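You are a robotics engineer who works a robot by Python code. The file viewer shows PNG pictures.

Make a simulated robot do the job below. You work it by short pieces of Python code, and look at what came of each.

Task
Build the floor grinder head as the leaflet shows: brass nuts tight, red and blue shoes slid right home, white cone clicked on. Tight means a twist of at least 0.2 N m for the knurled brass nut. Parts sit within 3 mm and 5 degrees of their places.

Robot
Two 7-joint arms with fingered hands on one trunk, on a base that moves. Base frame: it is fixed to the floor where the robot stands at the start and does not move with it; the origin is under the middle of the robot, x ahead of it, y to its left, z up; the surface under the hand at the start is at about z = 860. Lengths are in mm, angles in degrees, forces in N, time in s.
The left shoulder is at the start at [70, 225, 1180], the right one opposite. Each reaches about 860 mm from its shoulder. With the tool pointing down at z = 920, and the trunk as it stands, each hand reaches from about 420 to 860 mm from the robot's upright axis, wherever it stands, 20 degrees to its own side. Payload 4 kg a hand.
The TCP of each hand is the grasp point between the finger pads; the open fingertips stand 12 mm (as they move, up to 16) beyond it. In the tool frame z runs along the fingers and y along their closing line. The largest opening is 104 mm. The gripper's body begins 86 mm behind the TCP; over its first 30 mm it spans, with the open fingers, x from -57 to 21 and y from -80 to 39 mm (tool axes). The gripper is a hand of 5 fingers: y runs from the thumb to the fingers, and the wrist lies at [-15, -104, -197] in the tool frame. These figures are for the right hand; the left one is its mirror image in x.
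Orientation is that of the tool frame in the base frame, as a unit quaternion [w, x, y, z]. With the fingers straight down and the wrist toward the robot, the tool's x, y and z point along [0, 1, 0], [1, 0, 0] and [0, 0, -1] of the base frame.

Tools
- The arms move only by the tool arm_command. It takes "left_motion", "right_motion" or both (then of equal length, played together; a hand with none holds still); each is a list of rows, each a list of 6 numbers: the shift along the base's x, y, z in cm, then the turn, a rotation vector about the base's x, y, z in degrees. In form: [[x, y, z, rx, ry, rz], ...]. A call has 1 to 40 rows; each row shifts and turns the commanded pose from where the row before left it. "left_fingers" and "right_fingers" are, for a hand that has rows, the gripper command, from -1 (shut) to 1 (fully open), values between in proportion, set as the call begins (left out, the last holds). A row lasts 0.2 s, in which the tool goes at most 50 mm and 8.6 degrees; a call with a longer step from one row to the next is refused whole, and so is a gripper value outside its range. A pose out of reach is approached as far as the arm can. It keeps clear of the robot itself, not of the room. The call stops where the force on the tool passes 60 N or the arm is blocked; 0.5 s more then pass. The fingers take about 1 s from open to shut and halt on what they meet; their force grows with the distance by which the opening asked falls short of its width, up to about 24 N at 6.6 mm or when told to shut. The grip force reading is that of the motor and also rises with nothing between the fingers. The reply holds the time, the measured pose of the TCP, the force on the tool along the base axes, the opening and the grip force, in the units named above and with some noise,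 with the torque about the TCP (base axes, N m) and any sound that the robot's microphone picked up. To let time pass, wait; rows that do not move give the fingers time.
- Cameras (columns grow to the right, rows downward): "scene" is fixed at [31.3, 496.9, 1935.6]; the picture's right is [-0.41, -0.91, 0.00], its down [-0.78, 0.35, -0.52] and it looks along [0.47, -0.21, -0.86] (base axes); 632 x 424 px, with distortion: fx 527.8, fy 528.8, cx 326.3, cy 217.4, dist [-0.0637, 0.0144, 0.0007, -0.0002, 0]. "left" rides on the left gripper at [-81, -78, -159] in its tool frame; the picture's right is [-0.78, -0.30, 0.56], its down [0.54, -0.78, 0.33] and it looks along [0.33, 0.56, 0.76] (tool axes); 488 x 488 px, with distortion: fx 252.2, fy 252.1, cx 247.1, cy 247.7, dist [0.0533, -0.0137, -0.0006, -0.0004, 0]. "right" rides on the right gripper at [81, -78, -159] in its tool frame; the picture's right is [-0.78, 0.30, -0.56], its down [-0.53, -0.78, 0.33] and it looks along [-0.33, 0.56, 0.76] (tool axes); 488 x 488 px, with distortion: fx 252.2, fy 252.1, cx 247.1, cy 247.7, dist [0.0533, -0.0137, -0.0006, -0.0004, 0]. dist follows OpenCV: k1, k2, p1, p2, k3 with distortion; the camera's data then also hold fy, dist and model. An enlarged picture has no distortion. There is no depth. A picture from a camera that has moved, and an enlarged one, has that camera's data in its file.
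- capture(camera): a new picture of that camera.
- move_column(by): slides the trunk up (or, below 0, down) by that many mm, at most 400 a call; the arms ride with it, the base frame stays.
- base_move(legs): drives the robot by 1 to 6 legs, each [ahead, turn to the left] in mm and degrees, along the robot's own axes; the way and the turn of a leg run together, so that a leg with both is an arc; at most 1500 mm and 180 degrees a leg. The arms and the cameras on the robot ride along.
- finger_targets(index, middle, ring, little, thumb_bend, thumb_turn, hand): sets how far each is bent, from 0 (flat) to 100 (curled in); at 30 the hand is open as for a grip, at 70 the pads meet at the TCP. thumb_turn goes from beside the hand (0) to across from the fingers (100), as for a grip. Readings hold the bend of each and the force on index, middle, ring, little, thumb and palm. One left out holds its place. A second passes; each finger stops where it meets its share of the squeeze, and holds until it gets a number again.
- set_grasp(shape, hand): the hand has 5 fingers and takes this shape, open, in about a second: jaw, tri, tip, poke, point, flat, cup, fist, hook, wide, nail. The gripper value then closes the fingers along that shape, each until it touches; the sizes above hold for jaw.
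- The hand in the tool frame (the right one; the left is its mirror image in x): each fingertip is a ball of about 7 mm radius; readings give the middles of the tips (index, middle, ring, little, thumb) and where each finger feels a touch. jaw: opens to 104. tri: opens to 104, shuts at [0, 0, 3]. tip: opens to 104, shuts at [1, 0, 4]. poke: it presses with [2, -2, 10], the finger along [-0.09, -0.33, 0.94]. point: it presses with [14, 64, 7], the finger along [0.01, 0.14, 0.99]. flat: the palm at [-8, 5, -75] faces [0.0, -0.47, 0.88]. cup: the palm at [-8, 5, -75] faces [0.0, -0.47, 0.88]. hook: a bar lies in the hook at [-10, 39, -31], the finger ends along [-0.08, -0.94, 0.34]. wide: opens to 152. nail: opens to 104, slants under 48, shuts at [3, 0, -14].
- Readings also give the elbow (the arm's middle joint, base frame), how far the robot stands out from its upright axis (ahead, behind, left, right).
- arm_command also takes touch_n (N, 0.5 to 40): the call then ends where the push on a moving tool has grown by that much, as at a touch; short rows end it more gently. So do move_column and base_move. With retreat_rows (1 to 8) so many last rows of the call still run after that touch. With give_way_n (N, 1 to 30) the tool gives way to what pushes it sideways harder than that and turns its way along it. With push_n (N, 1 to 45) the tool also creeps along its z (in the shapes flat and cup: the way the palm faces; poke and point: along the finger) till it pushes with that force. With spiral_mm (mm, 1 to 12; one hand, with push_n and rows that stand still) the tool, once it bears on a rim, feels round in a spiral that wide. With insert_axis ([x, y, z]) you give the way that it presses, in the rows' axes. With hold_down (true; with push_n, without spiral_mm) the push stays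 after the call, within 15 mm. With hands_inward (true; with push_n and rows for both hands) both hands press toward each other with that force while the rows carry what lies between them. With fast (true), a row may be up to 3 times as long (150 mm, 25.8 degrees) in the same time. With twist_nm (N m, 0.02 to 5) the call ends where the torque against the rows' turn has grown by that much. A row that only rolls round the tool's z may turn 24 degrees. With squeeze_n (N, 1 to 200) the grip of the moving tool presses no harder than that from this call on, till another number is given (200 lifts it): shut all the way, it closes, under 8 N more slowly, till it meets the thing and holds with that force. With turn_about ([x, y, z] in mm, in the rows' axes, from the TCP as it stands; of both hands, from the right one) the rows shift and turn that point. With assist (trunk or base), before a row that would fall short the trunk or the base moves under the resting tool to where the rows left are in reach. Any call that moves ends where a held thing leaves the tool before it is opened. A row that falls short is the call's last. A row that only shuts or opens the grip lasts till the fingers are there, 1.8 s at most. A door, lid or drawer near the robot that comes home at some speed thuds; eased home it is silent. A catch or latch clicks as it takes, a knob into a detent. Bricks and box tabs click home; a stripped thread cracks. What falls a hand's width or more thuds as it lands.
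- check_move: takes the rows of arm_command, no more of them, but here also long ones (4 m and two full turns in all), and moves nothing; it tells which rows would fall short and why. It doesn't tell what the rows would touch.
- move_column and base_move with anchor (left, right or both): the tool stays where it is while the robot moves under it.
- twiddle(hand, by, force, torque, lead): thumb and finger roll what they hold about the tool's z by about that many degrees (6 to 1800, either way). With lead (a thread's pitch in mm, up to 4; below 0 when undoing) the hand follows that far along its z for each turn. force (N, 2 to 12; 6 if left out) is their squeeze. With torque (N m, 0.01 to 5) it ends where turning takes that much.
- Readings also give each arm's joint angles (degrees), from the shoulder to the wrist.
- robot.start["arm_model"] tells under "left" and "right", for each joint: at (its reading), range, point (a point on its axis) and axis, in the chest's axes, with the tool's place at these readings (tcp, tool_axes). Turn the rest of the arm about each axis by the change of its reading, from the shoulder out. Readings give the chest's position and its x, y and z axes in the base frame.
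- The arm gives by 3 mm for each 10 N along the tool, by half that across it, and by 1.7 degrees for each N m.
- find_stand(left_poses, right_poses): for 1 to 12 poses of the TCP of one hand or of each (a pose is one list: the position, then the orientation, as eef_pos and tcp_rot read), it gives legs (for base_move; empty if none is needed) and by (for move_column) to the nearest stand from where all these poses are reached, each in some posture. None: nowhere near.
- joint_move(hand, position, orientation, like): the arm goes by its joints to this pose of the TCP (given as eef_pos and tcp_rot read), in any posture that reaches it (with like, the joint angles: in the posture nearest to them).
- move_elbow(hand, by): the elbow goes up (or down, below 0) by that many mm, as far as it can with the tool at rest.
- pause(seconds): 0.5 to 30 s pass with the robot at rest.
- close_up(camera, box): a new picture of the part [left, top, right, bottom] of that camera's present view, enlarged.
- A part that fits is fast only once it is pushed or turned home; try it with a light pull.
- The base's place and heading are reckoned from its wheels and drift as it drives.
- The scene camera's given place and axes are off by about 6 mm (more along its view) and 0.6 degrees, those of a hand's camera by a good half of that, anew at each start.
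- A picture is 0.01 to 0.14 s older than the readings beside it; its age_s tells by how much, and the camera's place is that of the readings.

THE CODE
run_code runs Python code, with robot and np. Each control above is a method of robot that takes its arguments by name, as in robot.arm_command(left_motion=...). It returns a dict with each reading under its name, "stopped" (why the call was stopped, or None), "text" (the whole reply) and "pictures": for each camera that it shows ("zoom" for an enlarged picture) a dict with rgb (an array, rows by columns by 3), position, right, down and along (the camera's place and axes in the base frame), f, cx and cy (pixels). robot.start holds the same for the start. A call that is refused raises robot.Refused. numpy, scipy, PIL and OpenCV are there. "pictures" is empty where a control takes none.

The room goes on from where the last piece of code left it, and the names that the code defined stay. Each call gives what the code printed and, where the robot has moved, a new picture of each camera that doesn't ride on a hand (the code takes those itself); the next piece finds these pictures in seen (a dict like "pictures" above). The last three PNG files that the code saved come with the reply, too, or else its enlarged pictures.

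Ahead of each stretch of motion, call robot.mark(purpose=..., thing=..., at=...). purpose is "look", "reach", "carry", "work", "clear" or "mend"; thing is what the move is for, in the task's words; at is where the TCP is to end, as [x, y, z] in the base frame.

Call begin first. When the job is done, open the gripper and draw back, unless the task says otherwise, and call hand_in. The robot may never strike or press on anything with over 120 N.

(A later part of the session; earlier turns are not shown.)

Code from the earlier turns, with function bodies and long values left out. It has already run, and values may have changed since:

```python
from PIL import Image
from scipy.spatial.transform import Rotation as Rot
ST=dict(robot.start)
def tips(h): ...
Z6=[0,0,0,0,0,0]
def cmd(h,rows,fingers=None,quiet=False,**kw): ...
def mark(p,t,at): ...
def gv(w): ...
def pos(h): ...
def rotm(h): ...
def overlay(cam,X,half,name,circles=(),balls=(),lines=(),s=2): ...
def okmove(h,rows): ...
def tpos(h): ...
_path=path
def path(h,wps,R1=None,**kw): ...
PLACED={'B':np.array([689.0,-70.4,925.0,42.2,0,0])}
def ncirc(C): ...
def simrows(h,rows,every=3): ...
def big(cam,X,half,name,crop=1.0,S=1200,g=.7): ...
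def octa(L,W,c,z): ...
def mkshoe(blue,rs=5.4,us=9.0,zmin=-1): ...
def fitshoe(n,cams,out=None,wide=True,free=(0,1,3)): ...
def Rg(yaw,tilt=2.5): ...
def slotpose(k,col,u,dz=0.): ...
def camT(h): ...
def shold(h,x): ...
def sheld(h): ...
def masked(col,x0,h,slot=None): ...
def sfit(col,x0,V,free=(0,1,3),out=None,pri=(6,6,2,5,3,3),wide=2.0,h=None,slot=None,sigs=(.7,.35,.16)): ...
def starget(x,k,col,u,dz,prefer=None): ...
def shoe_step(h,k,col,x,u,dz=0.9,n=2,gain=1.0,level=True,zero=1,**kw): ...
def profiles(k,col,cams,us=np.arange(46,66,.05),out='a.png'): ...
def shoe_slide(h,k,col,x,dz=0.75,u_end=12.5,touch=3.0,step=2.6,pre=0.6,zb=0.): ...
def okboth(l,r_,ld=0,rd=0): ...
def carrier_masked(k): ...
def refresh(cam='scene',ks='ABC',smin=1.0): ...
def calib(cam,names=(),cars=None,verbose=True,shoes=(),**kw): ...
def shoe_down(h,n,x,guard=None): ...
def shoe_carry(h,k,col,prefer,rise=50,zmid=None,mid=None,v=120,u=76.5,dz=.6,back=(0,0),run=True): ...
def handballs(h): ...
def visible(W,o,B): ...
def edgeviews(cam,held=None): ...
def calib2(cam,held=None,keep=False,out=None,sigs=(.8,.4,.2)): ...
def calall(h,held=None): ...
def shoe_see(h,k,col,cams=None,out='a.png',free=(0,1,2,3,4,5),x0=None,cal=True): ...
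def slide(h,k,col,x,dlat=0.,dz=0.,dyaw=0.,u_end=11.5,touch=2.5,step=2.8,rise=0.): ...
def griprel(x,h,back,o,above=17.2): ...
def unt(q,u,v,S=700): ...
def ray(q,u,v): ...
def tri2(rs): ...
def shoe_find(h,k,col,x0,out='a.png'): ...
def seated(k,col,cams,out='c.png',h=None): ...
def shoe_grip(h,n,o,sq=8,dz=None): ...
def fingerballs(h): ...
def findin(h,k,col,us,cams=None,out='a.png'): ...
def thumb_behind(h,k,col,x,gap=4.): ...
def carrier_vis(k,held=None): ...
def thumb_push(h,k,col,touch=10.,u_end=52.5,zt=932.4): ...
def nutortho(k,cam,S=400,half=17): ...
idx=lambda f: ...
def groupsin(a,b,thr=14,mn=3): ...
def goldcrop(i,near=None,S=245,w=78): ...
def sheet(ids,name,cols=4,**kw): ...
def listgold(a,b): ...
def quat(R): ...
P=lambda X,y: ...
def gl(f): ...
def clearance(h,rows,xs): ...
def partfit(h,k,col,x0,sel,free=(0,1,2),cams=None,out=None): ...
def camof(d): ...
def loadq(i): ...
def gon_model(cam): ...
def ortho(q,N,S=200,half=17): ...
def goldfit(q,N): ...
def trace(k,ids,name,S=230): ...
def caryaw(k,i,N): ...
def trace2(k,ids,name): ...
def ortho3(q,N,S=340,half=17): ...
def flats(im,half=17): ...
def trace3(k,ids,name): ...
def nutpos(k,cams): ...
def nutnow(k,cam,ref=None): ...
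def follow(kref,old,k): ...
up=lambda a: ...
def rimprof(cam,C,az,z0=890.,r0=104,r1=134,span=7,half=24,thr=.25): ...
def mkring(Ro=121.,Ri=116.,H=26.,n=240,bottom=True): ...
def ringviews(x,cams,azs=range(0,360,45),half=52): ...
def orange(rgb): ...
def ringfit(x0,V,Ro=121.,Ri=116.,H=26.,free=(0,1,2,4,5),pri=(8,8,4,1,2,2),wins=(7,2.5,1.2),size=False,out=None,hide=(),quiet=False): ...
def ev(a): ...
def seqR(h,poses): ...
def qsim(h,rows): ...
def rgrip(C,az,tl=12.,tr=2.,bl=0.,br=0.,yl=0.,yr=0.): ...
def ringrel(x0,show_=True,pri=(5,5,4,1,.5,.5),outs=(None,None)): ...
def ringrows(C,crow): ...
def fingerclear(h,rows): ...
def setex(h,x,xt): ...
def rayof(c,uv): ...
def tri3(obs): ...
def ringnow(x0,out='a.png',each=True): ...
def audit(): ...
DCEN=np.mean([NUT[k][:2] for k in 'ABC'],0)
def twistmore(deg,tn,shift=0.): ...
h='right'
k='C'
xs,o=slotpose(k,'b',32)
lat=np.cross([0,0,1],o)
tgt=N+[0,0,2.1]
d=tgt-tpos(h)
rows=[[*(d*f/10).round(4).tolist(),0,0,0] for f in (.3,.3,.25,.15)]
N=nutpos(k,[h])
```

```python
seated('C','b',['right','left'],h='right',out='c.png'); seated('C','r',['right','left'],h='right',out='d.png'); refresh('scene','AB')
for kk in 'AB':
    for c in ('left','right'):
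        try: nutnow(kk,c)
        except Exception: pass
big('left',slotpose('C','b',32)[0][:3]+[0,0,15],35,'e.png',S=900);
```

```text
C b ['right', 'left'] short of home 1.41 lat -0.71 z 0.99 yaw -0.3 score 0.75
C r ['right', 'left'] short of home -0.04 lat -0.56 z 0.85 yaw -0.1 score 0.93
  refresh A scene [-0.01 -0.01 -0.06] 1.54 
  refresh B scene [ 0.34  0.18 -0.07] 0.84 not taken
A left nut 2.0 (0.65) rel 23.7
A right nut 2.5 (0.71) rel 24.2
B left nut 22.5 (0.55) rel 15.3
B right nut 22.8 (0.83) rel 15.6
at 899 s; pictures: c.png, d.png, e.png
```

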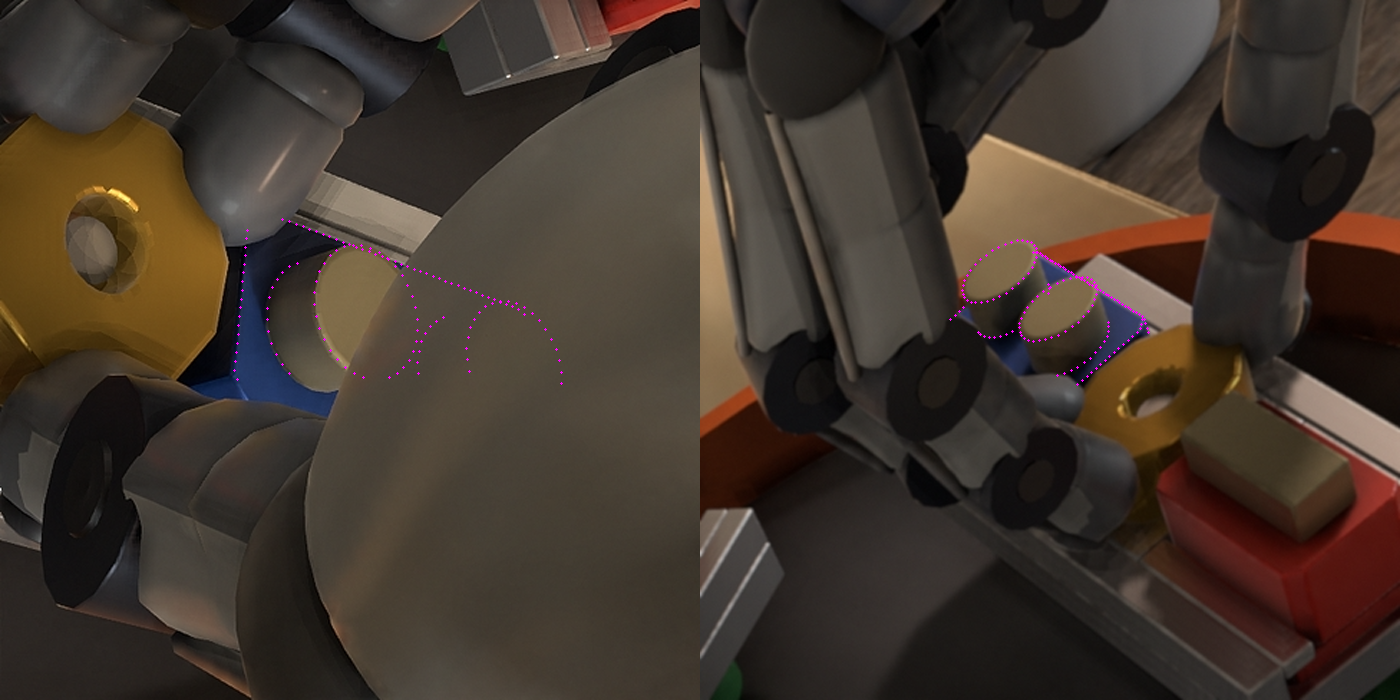

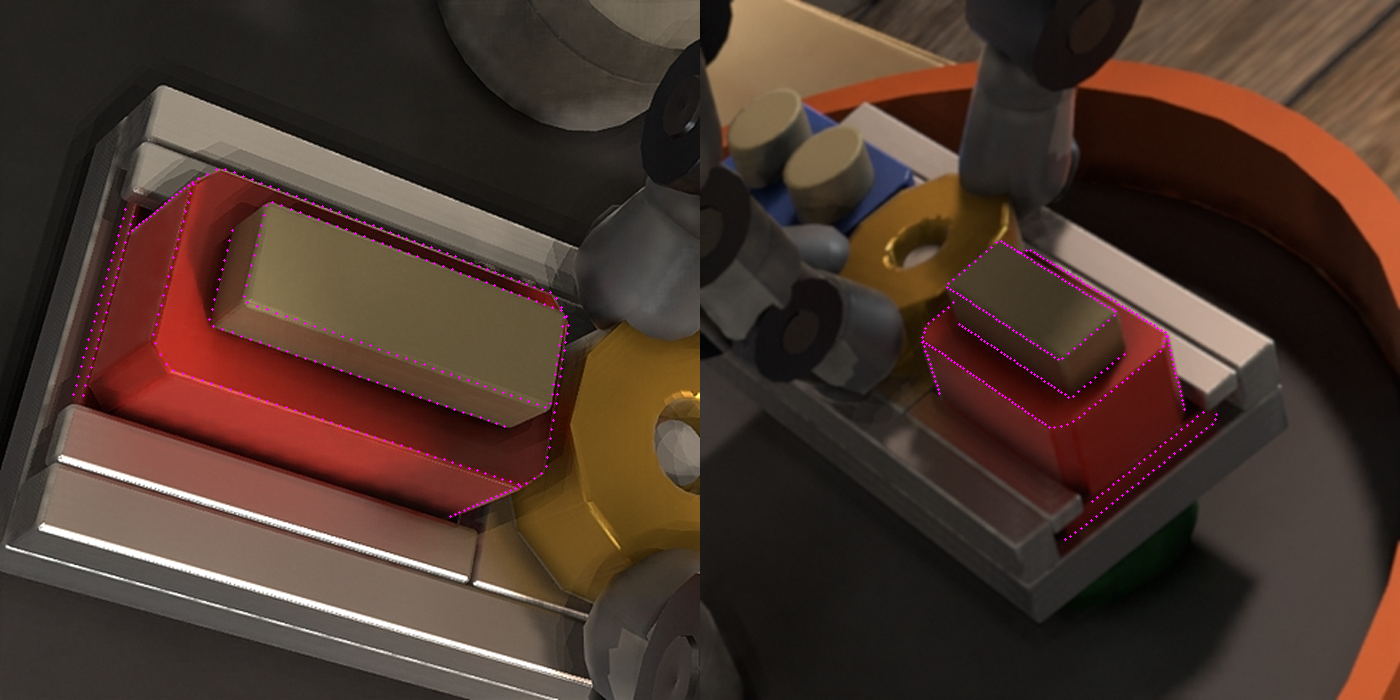

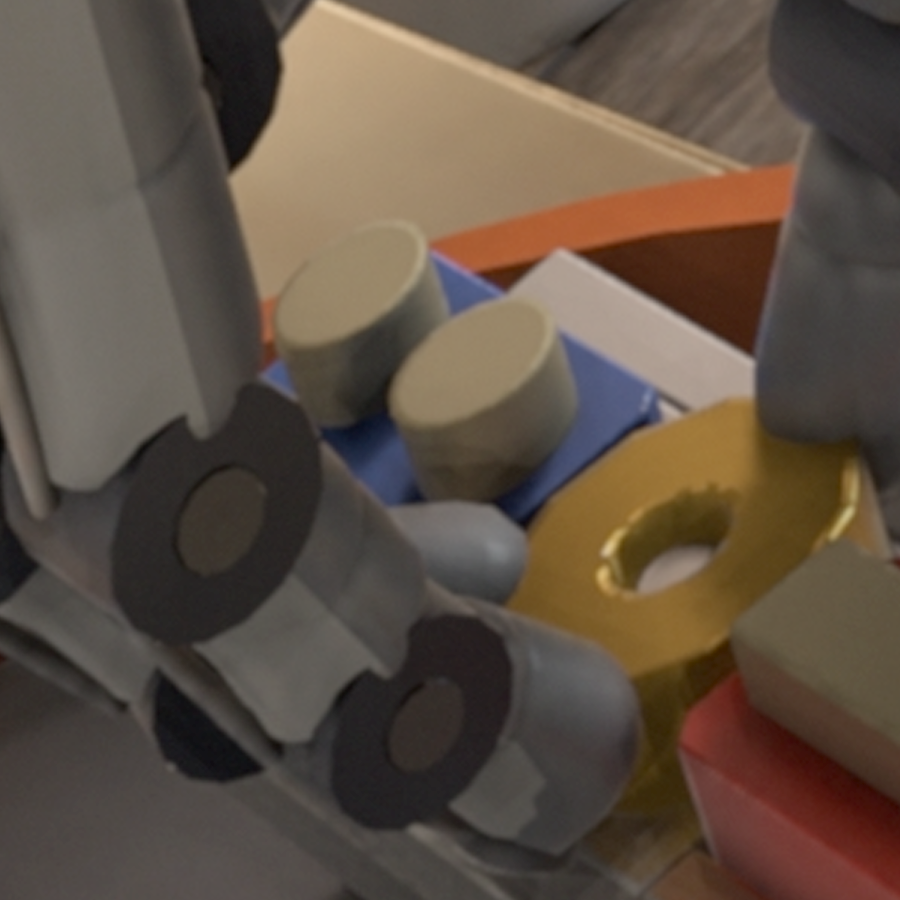

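```python
pC=tpos(h).copy()
rows=[[0,0,0,0,0,4.],[0,0,0.02,0,0,4.],[0,0,.1,0,0,3.],[0,0,.2,0,0,.7],[0,0,.25,0,0,0]]
R_=Rot.from_rotvec([0,0,11.7],degrees=True).as_matrix()@rotm(h); p_=pC+[0,0,5.7]
xs,o=slotpose('C','b',33.4); G=np.array([xs[0],xs[1],945.5]); yS=PLACED['C'][3]+90
rr=_path(h,[G*[1,1,0]*.5+p_*[1,1,0]*.5+[0,0,947],G],Rg(yS),v=35,w=22,p0=p_,R0_=R_)
print(G,len(rr)); okmove(h,rows+rr)
mark('mend','blue shoe on carrier C (nudged out 1.4 mm)',G)
r=cmd(h,rows+rr,gv(33))
calall(h); xb=seated('C','b',['right','left'],h='right',out='c.png'); nutnow('C','right'); nutnow('C','left'); nutnow('A','left')
print(tpos(h)); S_=np.array([xb[0],xb[1],942.4])
print(((tips(h)-pos(h)+tpos(h)-S_)@np.stack([o,lat,[0,0,1]],1))[[0,1,4]].round(1), ((tpos(h)-S_)@np.stack([o,lat,[0,0,1]],1)).round(1))
```

```text
[581.23885344 -64.46529131 945.5       ] 5
t 901.1 stopped None
  right [581.1 -64.3 945.5] yaw 7.7 z [0.045 0.007] F [-0.4, -0.4, -1.0] T [-0.01, -0.01, 0.02] w 31.8 ff [0.0, 0.0, 0.1, 0.0, 0.1, 0.0] q [ 78  44 -86 134  41 -90  86]
  right ex [ 0.77  0.34  0.62  0.13  0.01 -0.02] B:31/1.32 B:74/1.30 A:147/1.55 A:100/1.55 C:123/1.86 C:83/1.73
  left ex [ 0.29  0.05  0.65 -0.    0.07 -0.09] B:79/1.06 B:120/0.96 A:122/1.14 A:84/1.19 C:150/1.21 C:97/1.13
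C b ['right', 'left'] short of home 1.36 lat -0.33 z 0.96 yaw -0.1 score 0.95
C right nut 17.6 (0.65) rel 9.4
C left nut 17.8 (0.47) rel 9.5
A left nut 2.1 (0.63) rel 23.7
[581.80593753 -63.6459336  945.94886166]
[[ -9.1  24.6   1.1]
 [  8.1  25.5   0.6]
 [ -0.8 -22.4  -0.5]] [-0.7  1.   3.5]
at 901 s; pictures: scene, c.png
```

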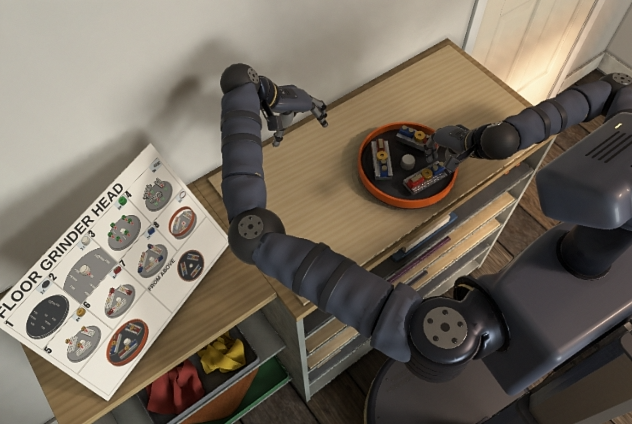

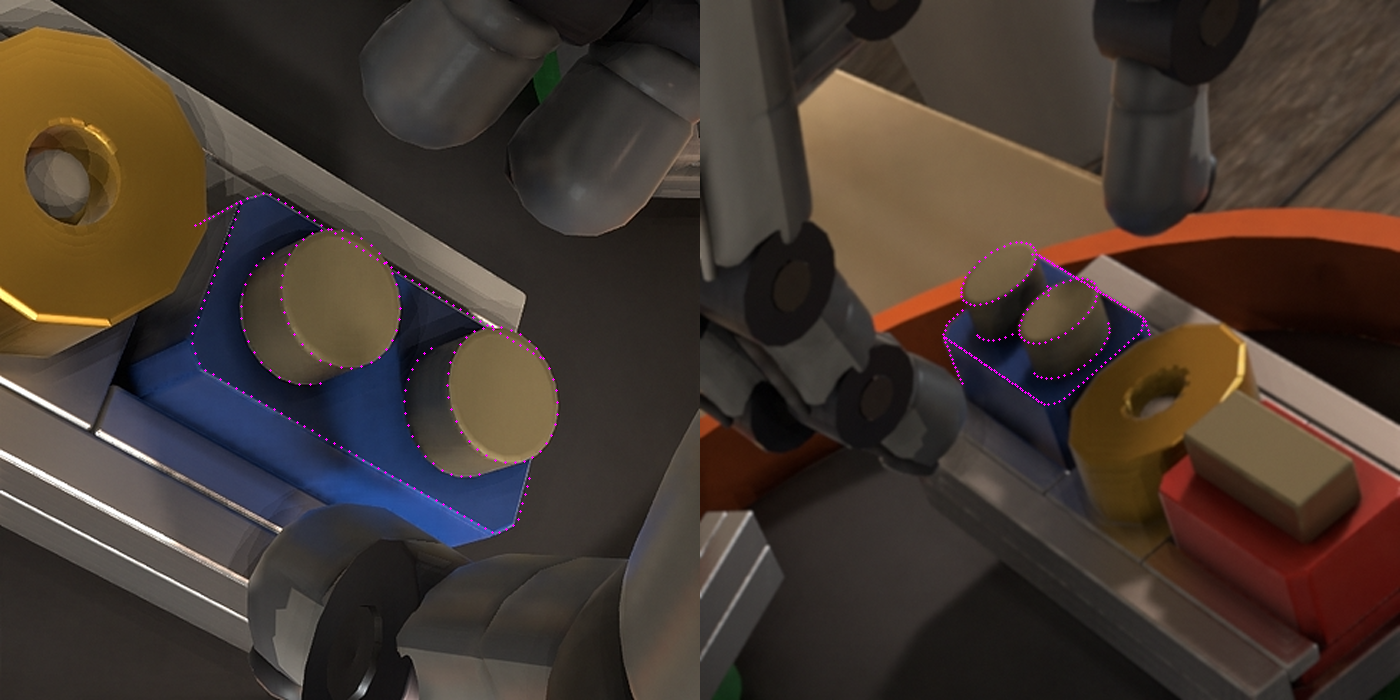

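```python
d=np.array([0,0,-1.3])-lat*.7+o*.3
mark('work','blue shoe on carrier C: slide home',tpos(h)+d-o*3.5)
r=cmd(h,[[*(d/20).round(4).tolist(),0,0,0]]*2+[Z6]*6,-1,squeeze_n=5)
ff=ST['right_finger forces']; F=np.array(ST['right_force'])
if ff[4]>1.5 and max(ff[0],ff[1])>1 and abs(F[2])<4:
    r=cmd(h,[[*(-o*.06).round(4).tolist(),0,0,0]]*6,touch_n=6)
    r=cmd(h,[Z6]*3,gv(33))
    calall(h); xb=seated('C','b',['right','left'],h='right',out='c.png'); nutnow('C','right'); nutnow('A','left'); nutnow('B','left')
else: print('not gripped as expected')
```

```text
t 903.8 stopped None
  right [581.  -64.3 945.4] yaw 7.6 z [0.045 0.007] F [2.1, -0.3, 1.5] T [-0.02, 0.03, 0.02] w 3.4 ff [3.5, 3.1, 0.1, 0.1, 6.8, 0.1] q [ 78  44 -86 134  41 -90  86]
  | left_mean force: [-0.05, 0.21, -0.01]
  | right_mean force: [1.5, -0.18, 2.21]
  | right_touch: [[9.3, 4.8, 3.4], [-8.7, 5.0, 5.2], -, -, [0.2, -7.0, 6.0]]
t 905.3 stopped None
  right [582.6 -62.1 945.7] yaw 7.5 z [0.046 0.007] F [2.0, -3.0, 3.4] T [0.0, -0.01, -0.03] w 3.4 ff [3.7, 3.2, 0.0, 0.1, 7.4, 0.0] q [ 78  43 -86 134  41 -91  86]
  | right_touch: [[9.4, 5.1, 3.6], [-8.1, 6.3, 4.8], -, -, [-0.8, -6.8, 6.0]]
t 908.0 stopped None
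  right [582.3 -62.5 945.9] yaw 7.6 z [0.046 0.007] F [-0.2, -0.4, 0.2] T [0.01, -0.05, -0.03] w 31.9 ff [0.1, 0.1, 0.1, 0.1, 0.0, 0.0] q [ 78  43 -86 134  41 -91  86]
  | left_mean force: [-0.05, 0.06, 0.0]
  | right_mean force: [0.02, -0.15, 0.29]
  right ex [-0.2  -0.07 -0.21  0.12  0.06  0.07] B:35/1.40 B:70/1.28 A:150/1.55 A:100/1.57 C:124/1.82 C:81/1.72
  left ex [ 0.08  0.01  0.9   0.02  0.07 -0.03] B:79/1.08 B:120/0.95 A:122/1.13 A:84/1.17 C:150/1.21 C:95/1.13
C b ['right', 'left'] short of home 0.42 lat -0.18 z 0.96 yaw 0.6 score 0.92
C right nut 17.6 (0.66) rel 9.4
A left nut 2.1 (0.67) rel 23.7
B left nut 22.5 (0.60) rel 15.3
at 908 s; pictures: scene, c.png
```

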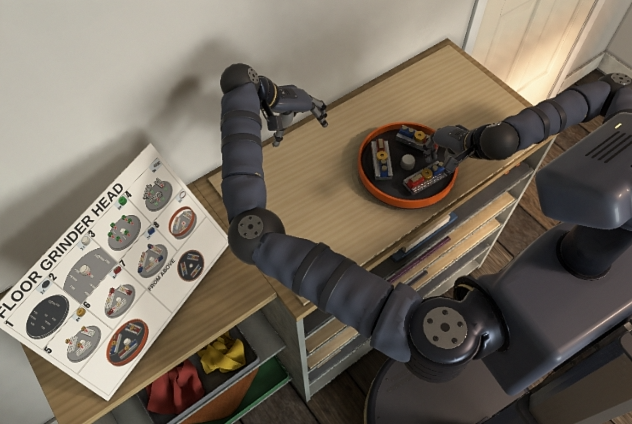

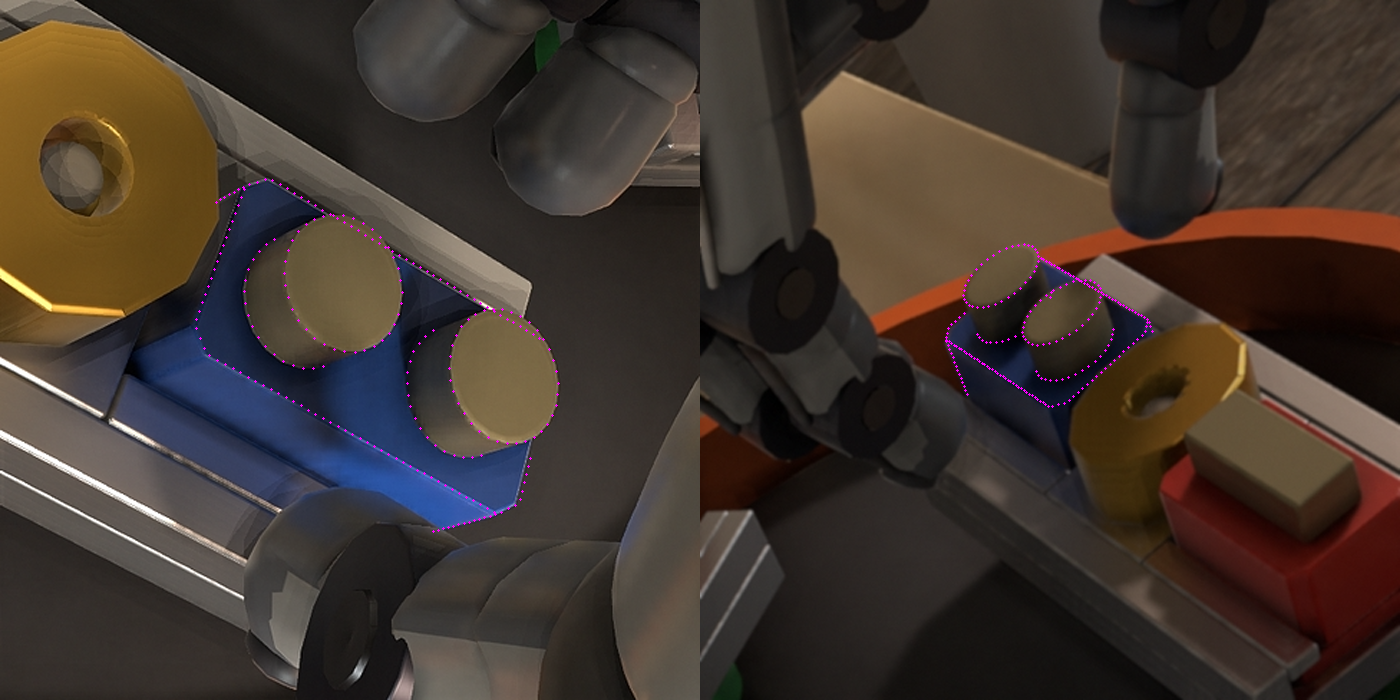

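```python
p=tpos(h); E=np.array([600,-215,1030.])
rr=path(h,[p+[0,-2,35],p*.55+E*.45+[0,0,25],E],Rg(45),v=120,w=28,rfrac=(.2,1))
print(len(rr),np.array(rr)[:3]); fingerclear(h,rr); simrows(h,rr); okmove(h,rr)
mark('clear','floor grinder head',E)
r=cmd(h,rr,1.0,squeeze_n=200)
audit()
big('scene',np.array([*DCEN,920]),125,'s.png',S=1100);
```

```text
9 [[ 0.     -0.0245  1.3244 -0.      0.      0.    ]
 [ 0.     -0.1093  1.6488 -0.      0.      0.    ]
 [ 0.0683 -0.7075  1.317  -0.0155  0.0162  4.3241]]
right 16Cstud 28Cstud 40Cstud 51Cstud 67Bstud 81Bstud 95Bstud 109Bstud 118Bstud
2 [ 83  47 -81 135  50 -89  79] elbow [ 471. -419. 1149.]
5 [ 84  70 -77 133  70 -66  40] elbow [ 369. -505. 1168.]
8 [ 85  80 -75 125  91 -59   6] elbow [ 318. -528. 1174.]
t 910.3 stopped None
  right [ 597.9 -213.4 1028.2] yaw 44.8 z [0.029 0.034] F [0.2, -0.2, 0.4] T [0.0, 0.01, 0.02] w 104.0 ff [0.1, 0.0, 0.0, 0.1, 0.0, 0.1] q [ 82  80 -72 125  90 -60   6]
  refresh A scene [ 0.01  0.03 -0.01] 1.49 
  refresh B scene [-0.06 -0.06 -0.11] 1.35 
  refresh C scene [-0.04 -0.   -0.14] 1.51 
  left ex [ 0.38  0.1   0.73 -0.02  0.06 -0.12] B:79/1.26 B:120/1.09 A:122/1.16 A:84/1.13 C:150/1.22 C:118/1.19
  right ex [-1.98  0.2   0.81 -0.04 -0.16 -0.13] B:116/1.62 B:87/1.43 A:119/1.29 A:83/1.38 C:118/1.42 C:150/1.49
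A nut-carrier [-0.22  0.43]
A left nut 2.2 (0.72) rel 23.9
A right nut 2.7 (0.65) rel 24.3
B nut-carrier [-0.28 -0.22]
B left nut 22.9 (0.52) rel 15.8
B right nut 22.9 (0.72) rel 15.7
C nut-carrier [-0.62  0.21]
C left nut 18.3 (0.52) rel 10.2
C right nut 17.5 (0.68) rel 9.4
A r ['scene', 'left', 'right'] short of home 0.23 lat 0.13 z 1.06 yaw -0.1 score 1.02
A b ['scene', 'left', 'right'] short of home 0.07 lat -0.25 z 1.26 yaw 0.1 score 0.91
B r ['scene', 'left'] short of home 0.21 lat -0.11 z 1.32 yaw -0.7 score 0.93
B b ['scene', 'left'] short of home 0.11 lat 0.35 z 1.96 yaw 0.2 score 0.91
C r ['scene', 'left', 'right'] short of home 0.04 lat -0.31 z 1.17 yaw 0.3 score 0.96
C b ['scene', 'left', 'right'] short of home 0.33 lat -0.18 z 1.03 yaw 0.9 score 0.99
at 910 s; pictures: scene, b.png, s.png
```

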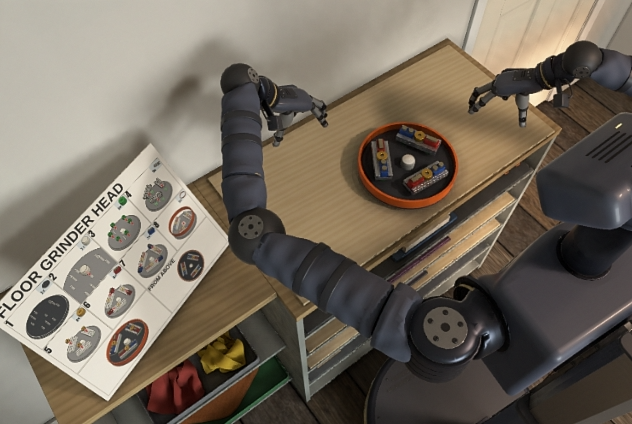

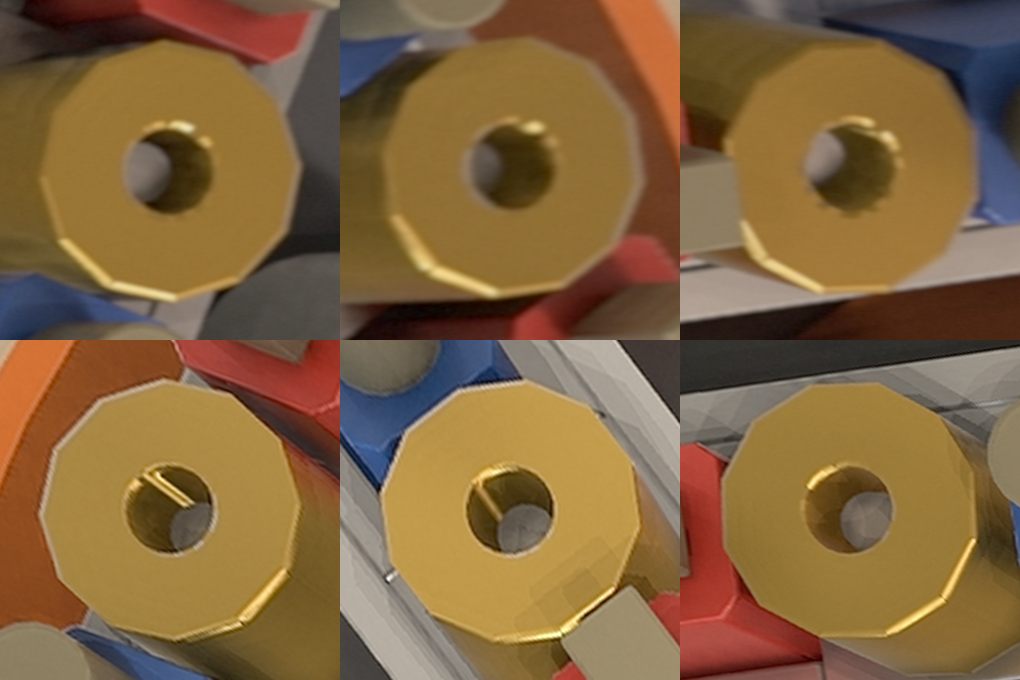

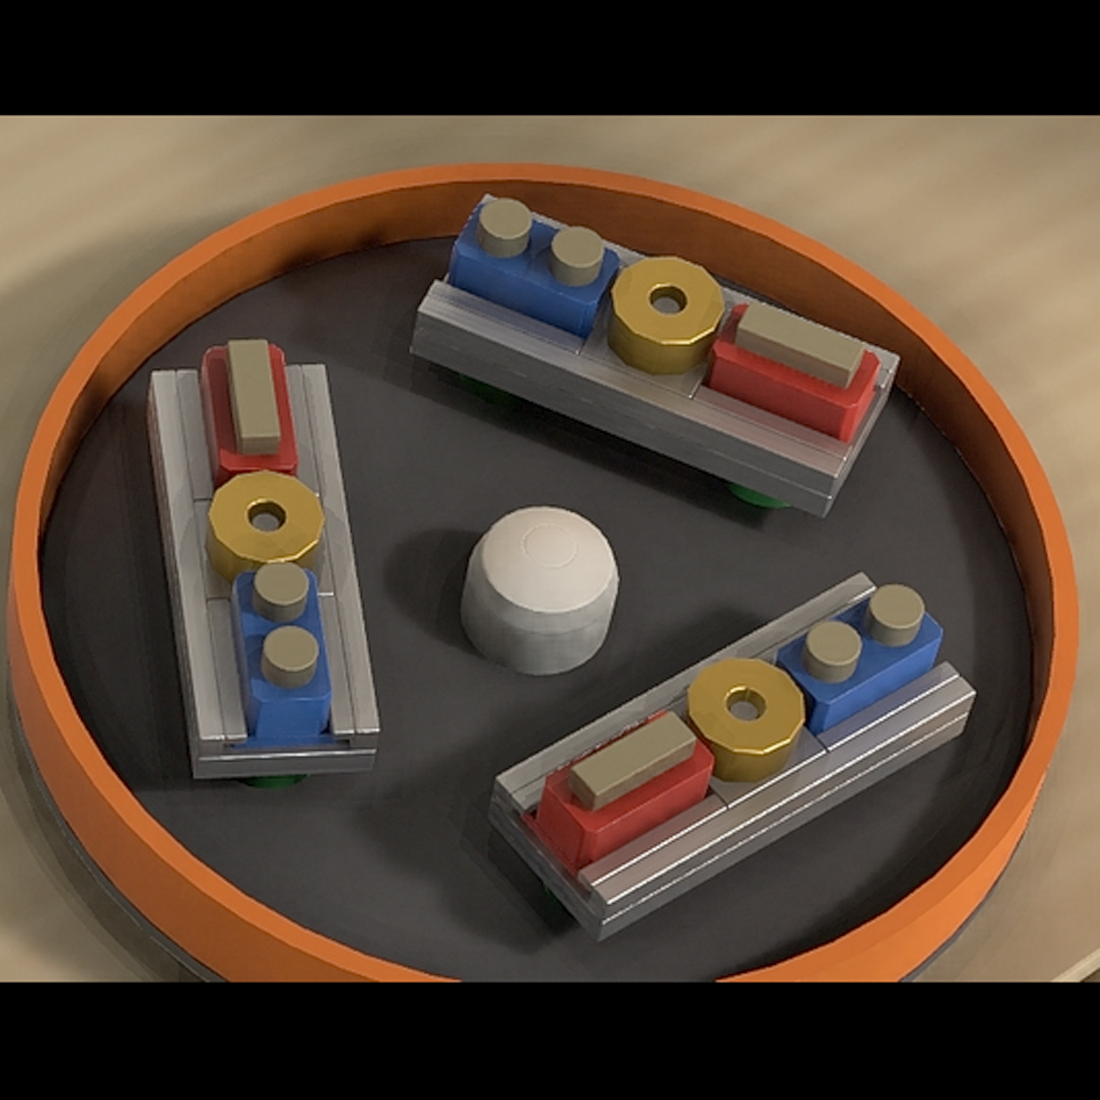

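```python
try: print(ringnow(np.array([*DCEN,912.5,0,0,0])))
except Exception as e: print('ring',e)
for c in 'rb': seated('B',c,['scene','left','right'],out=None)
z=robot.close_up(camera='scene',box=[90,195,240,385])['pictures']['zoom']['rgb']
Image.fromarray(z).resize((z.shape[1]*2,z.shape[0]*2),Image.BICUBIC).save('a.png')
z=robot.close_up(camera='scene',box=[165,240,215,292])['pictures']['zoom']['rgb']
Image.fromarray((255*(z/255.)**.7).astype(np.uint8)).resize((z.shape[1]*2,z.shape[0]*2),Image.BICUBIC).save('b.png')
big('right',np.array([*DCEN,915]),130,'c.png',S=1100);
```

```text
ring [641.99 -21.74 912.9    0.    -0.1    0.02 121.1  115.7   25.9 ] {'scene': '379/0.22', 'left': '327/0.10', 'right': '349/0.18'}
ring [641.99 -21.49 912.9    0.    -0.1    0.02 121.1  115.7   25.9 ] {'scene': '379/0.19'}
ring [642.06 -21.55 913.08   0.    -0.05   0.04 121.1  115.7   25.9 ] {'left': '327/0.07'}
ring [641.81 -22.11 913.39   0.    -0.1   -0.11 121.1  115.7   25.9 ] {'right': '353/0.08'}
offset from disc [0.42 0.02] bottom over disc top [-9.1 -9.1 -9.3 -9.4 -9.5 -9.5 -9.3 -9.2]
[641.99070583 -21.74095289 912.90487106   0.          -0.09916737   0.01819794 121.1        115.7         25.9       ]
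B r ['scene', 'left', 'right'] short of home 0.22 lat 0.11 z 1.34 yaw -0.0 score 0.97
B b ['scene', 'left', 'right'] short of home 0.06 lat -0.04 z 1.69 yaw 0.2 score 0.99
at 910 s; pictures: a.png, b.png, c.png
```

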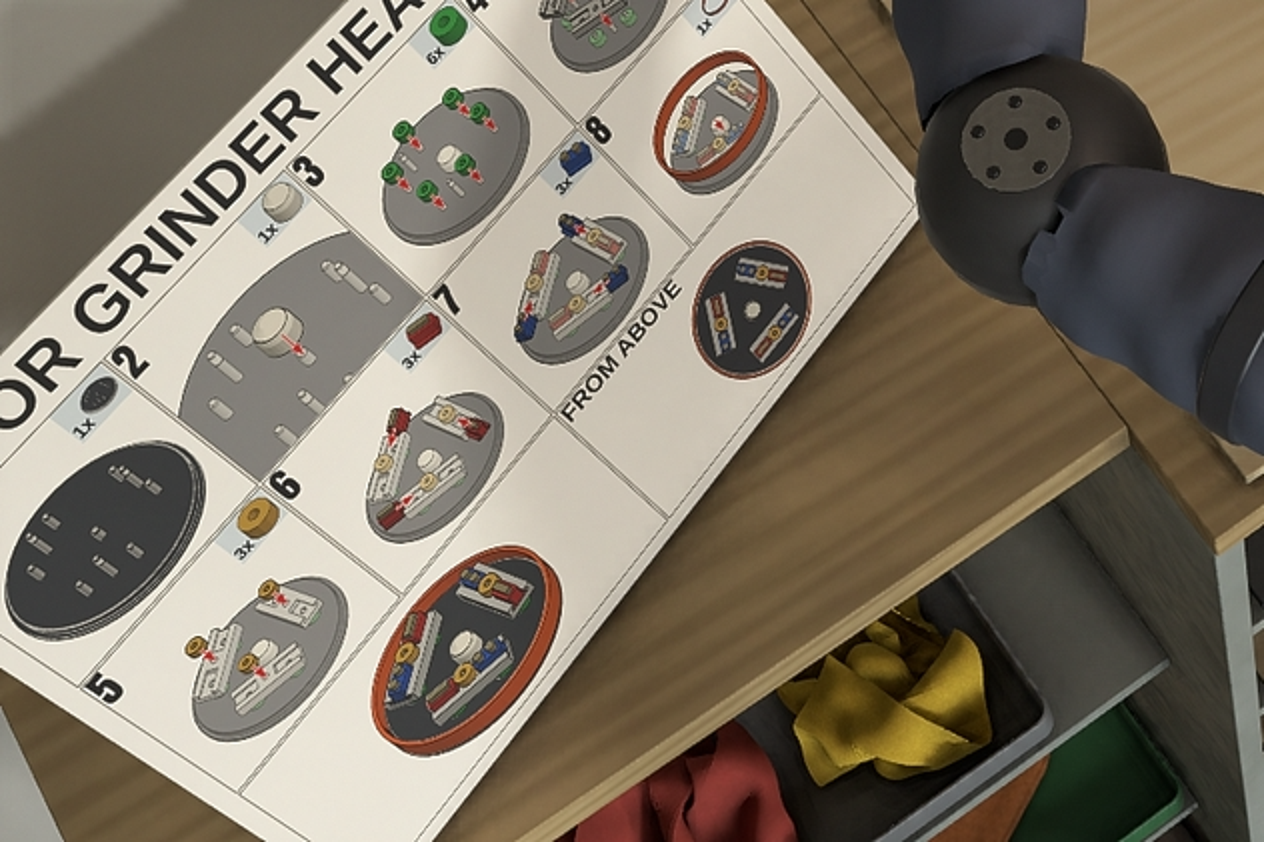

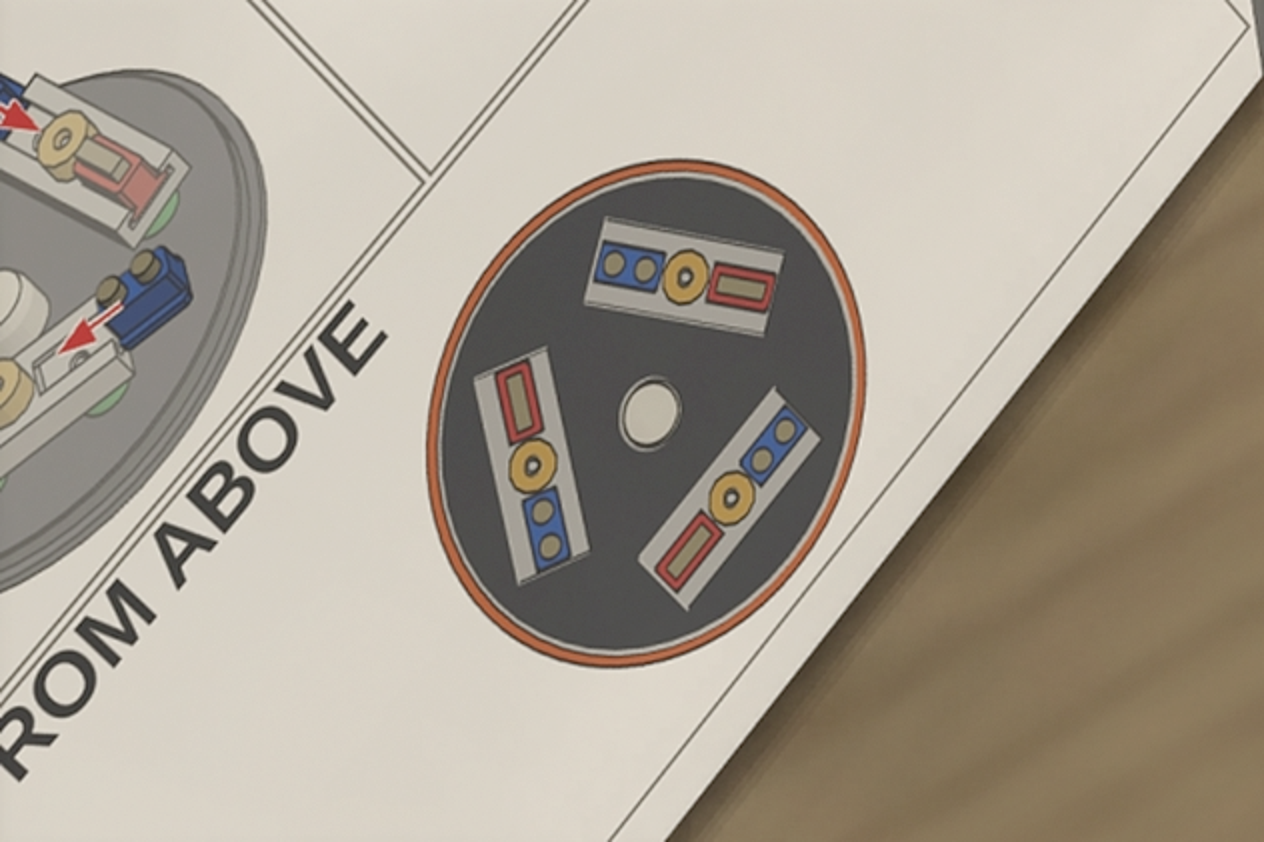

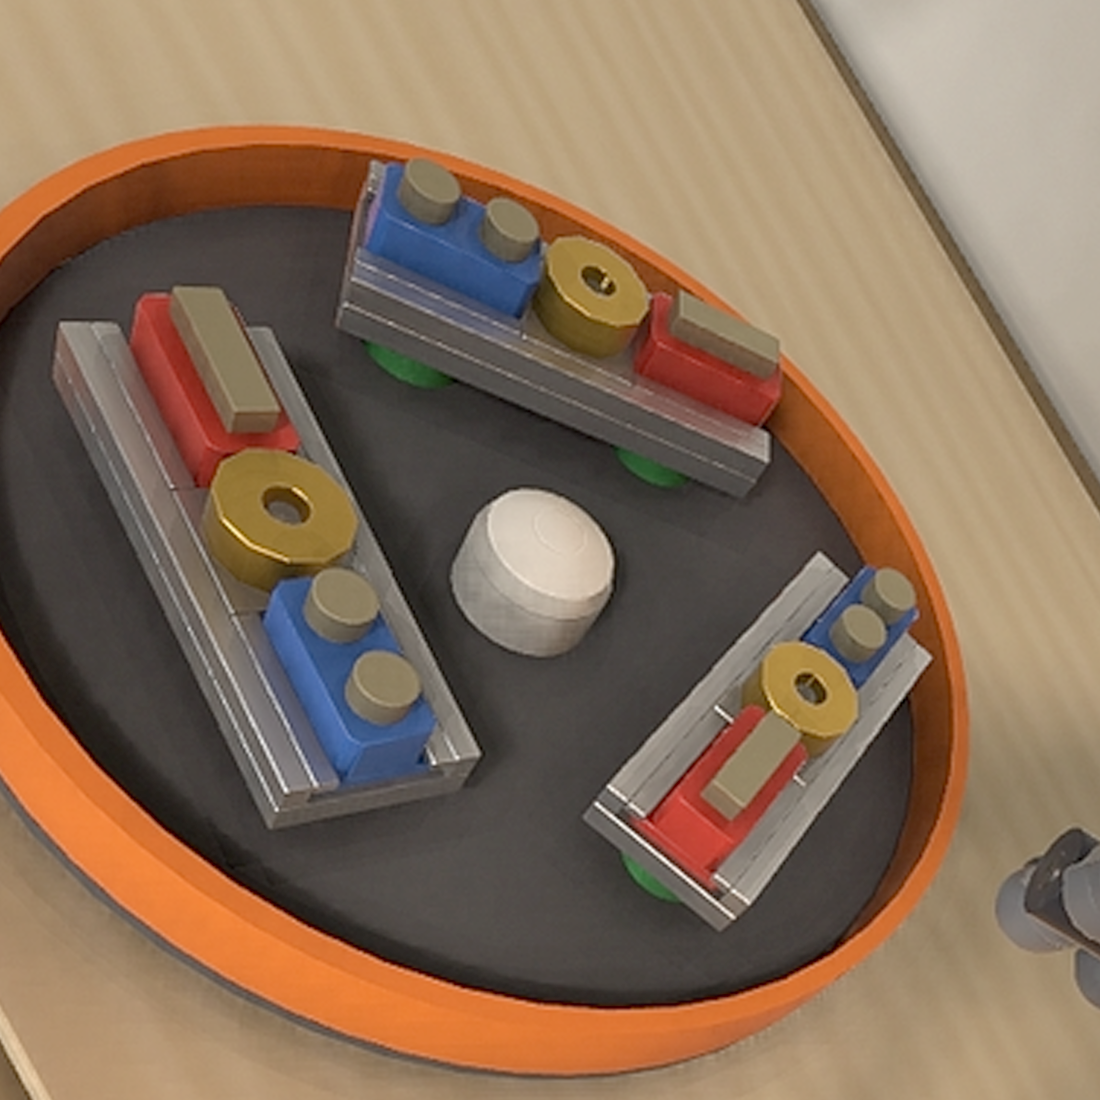

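Request:
hand_in()

```text
Handed in.
```

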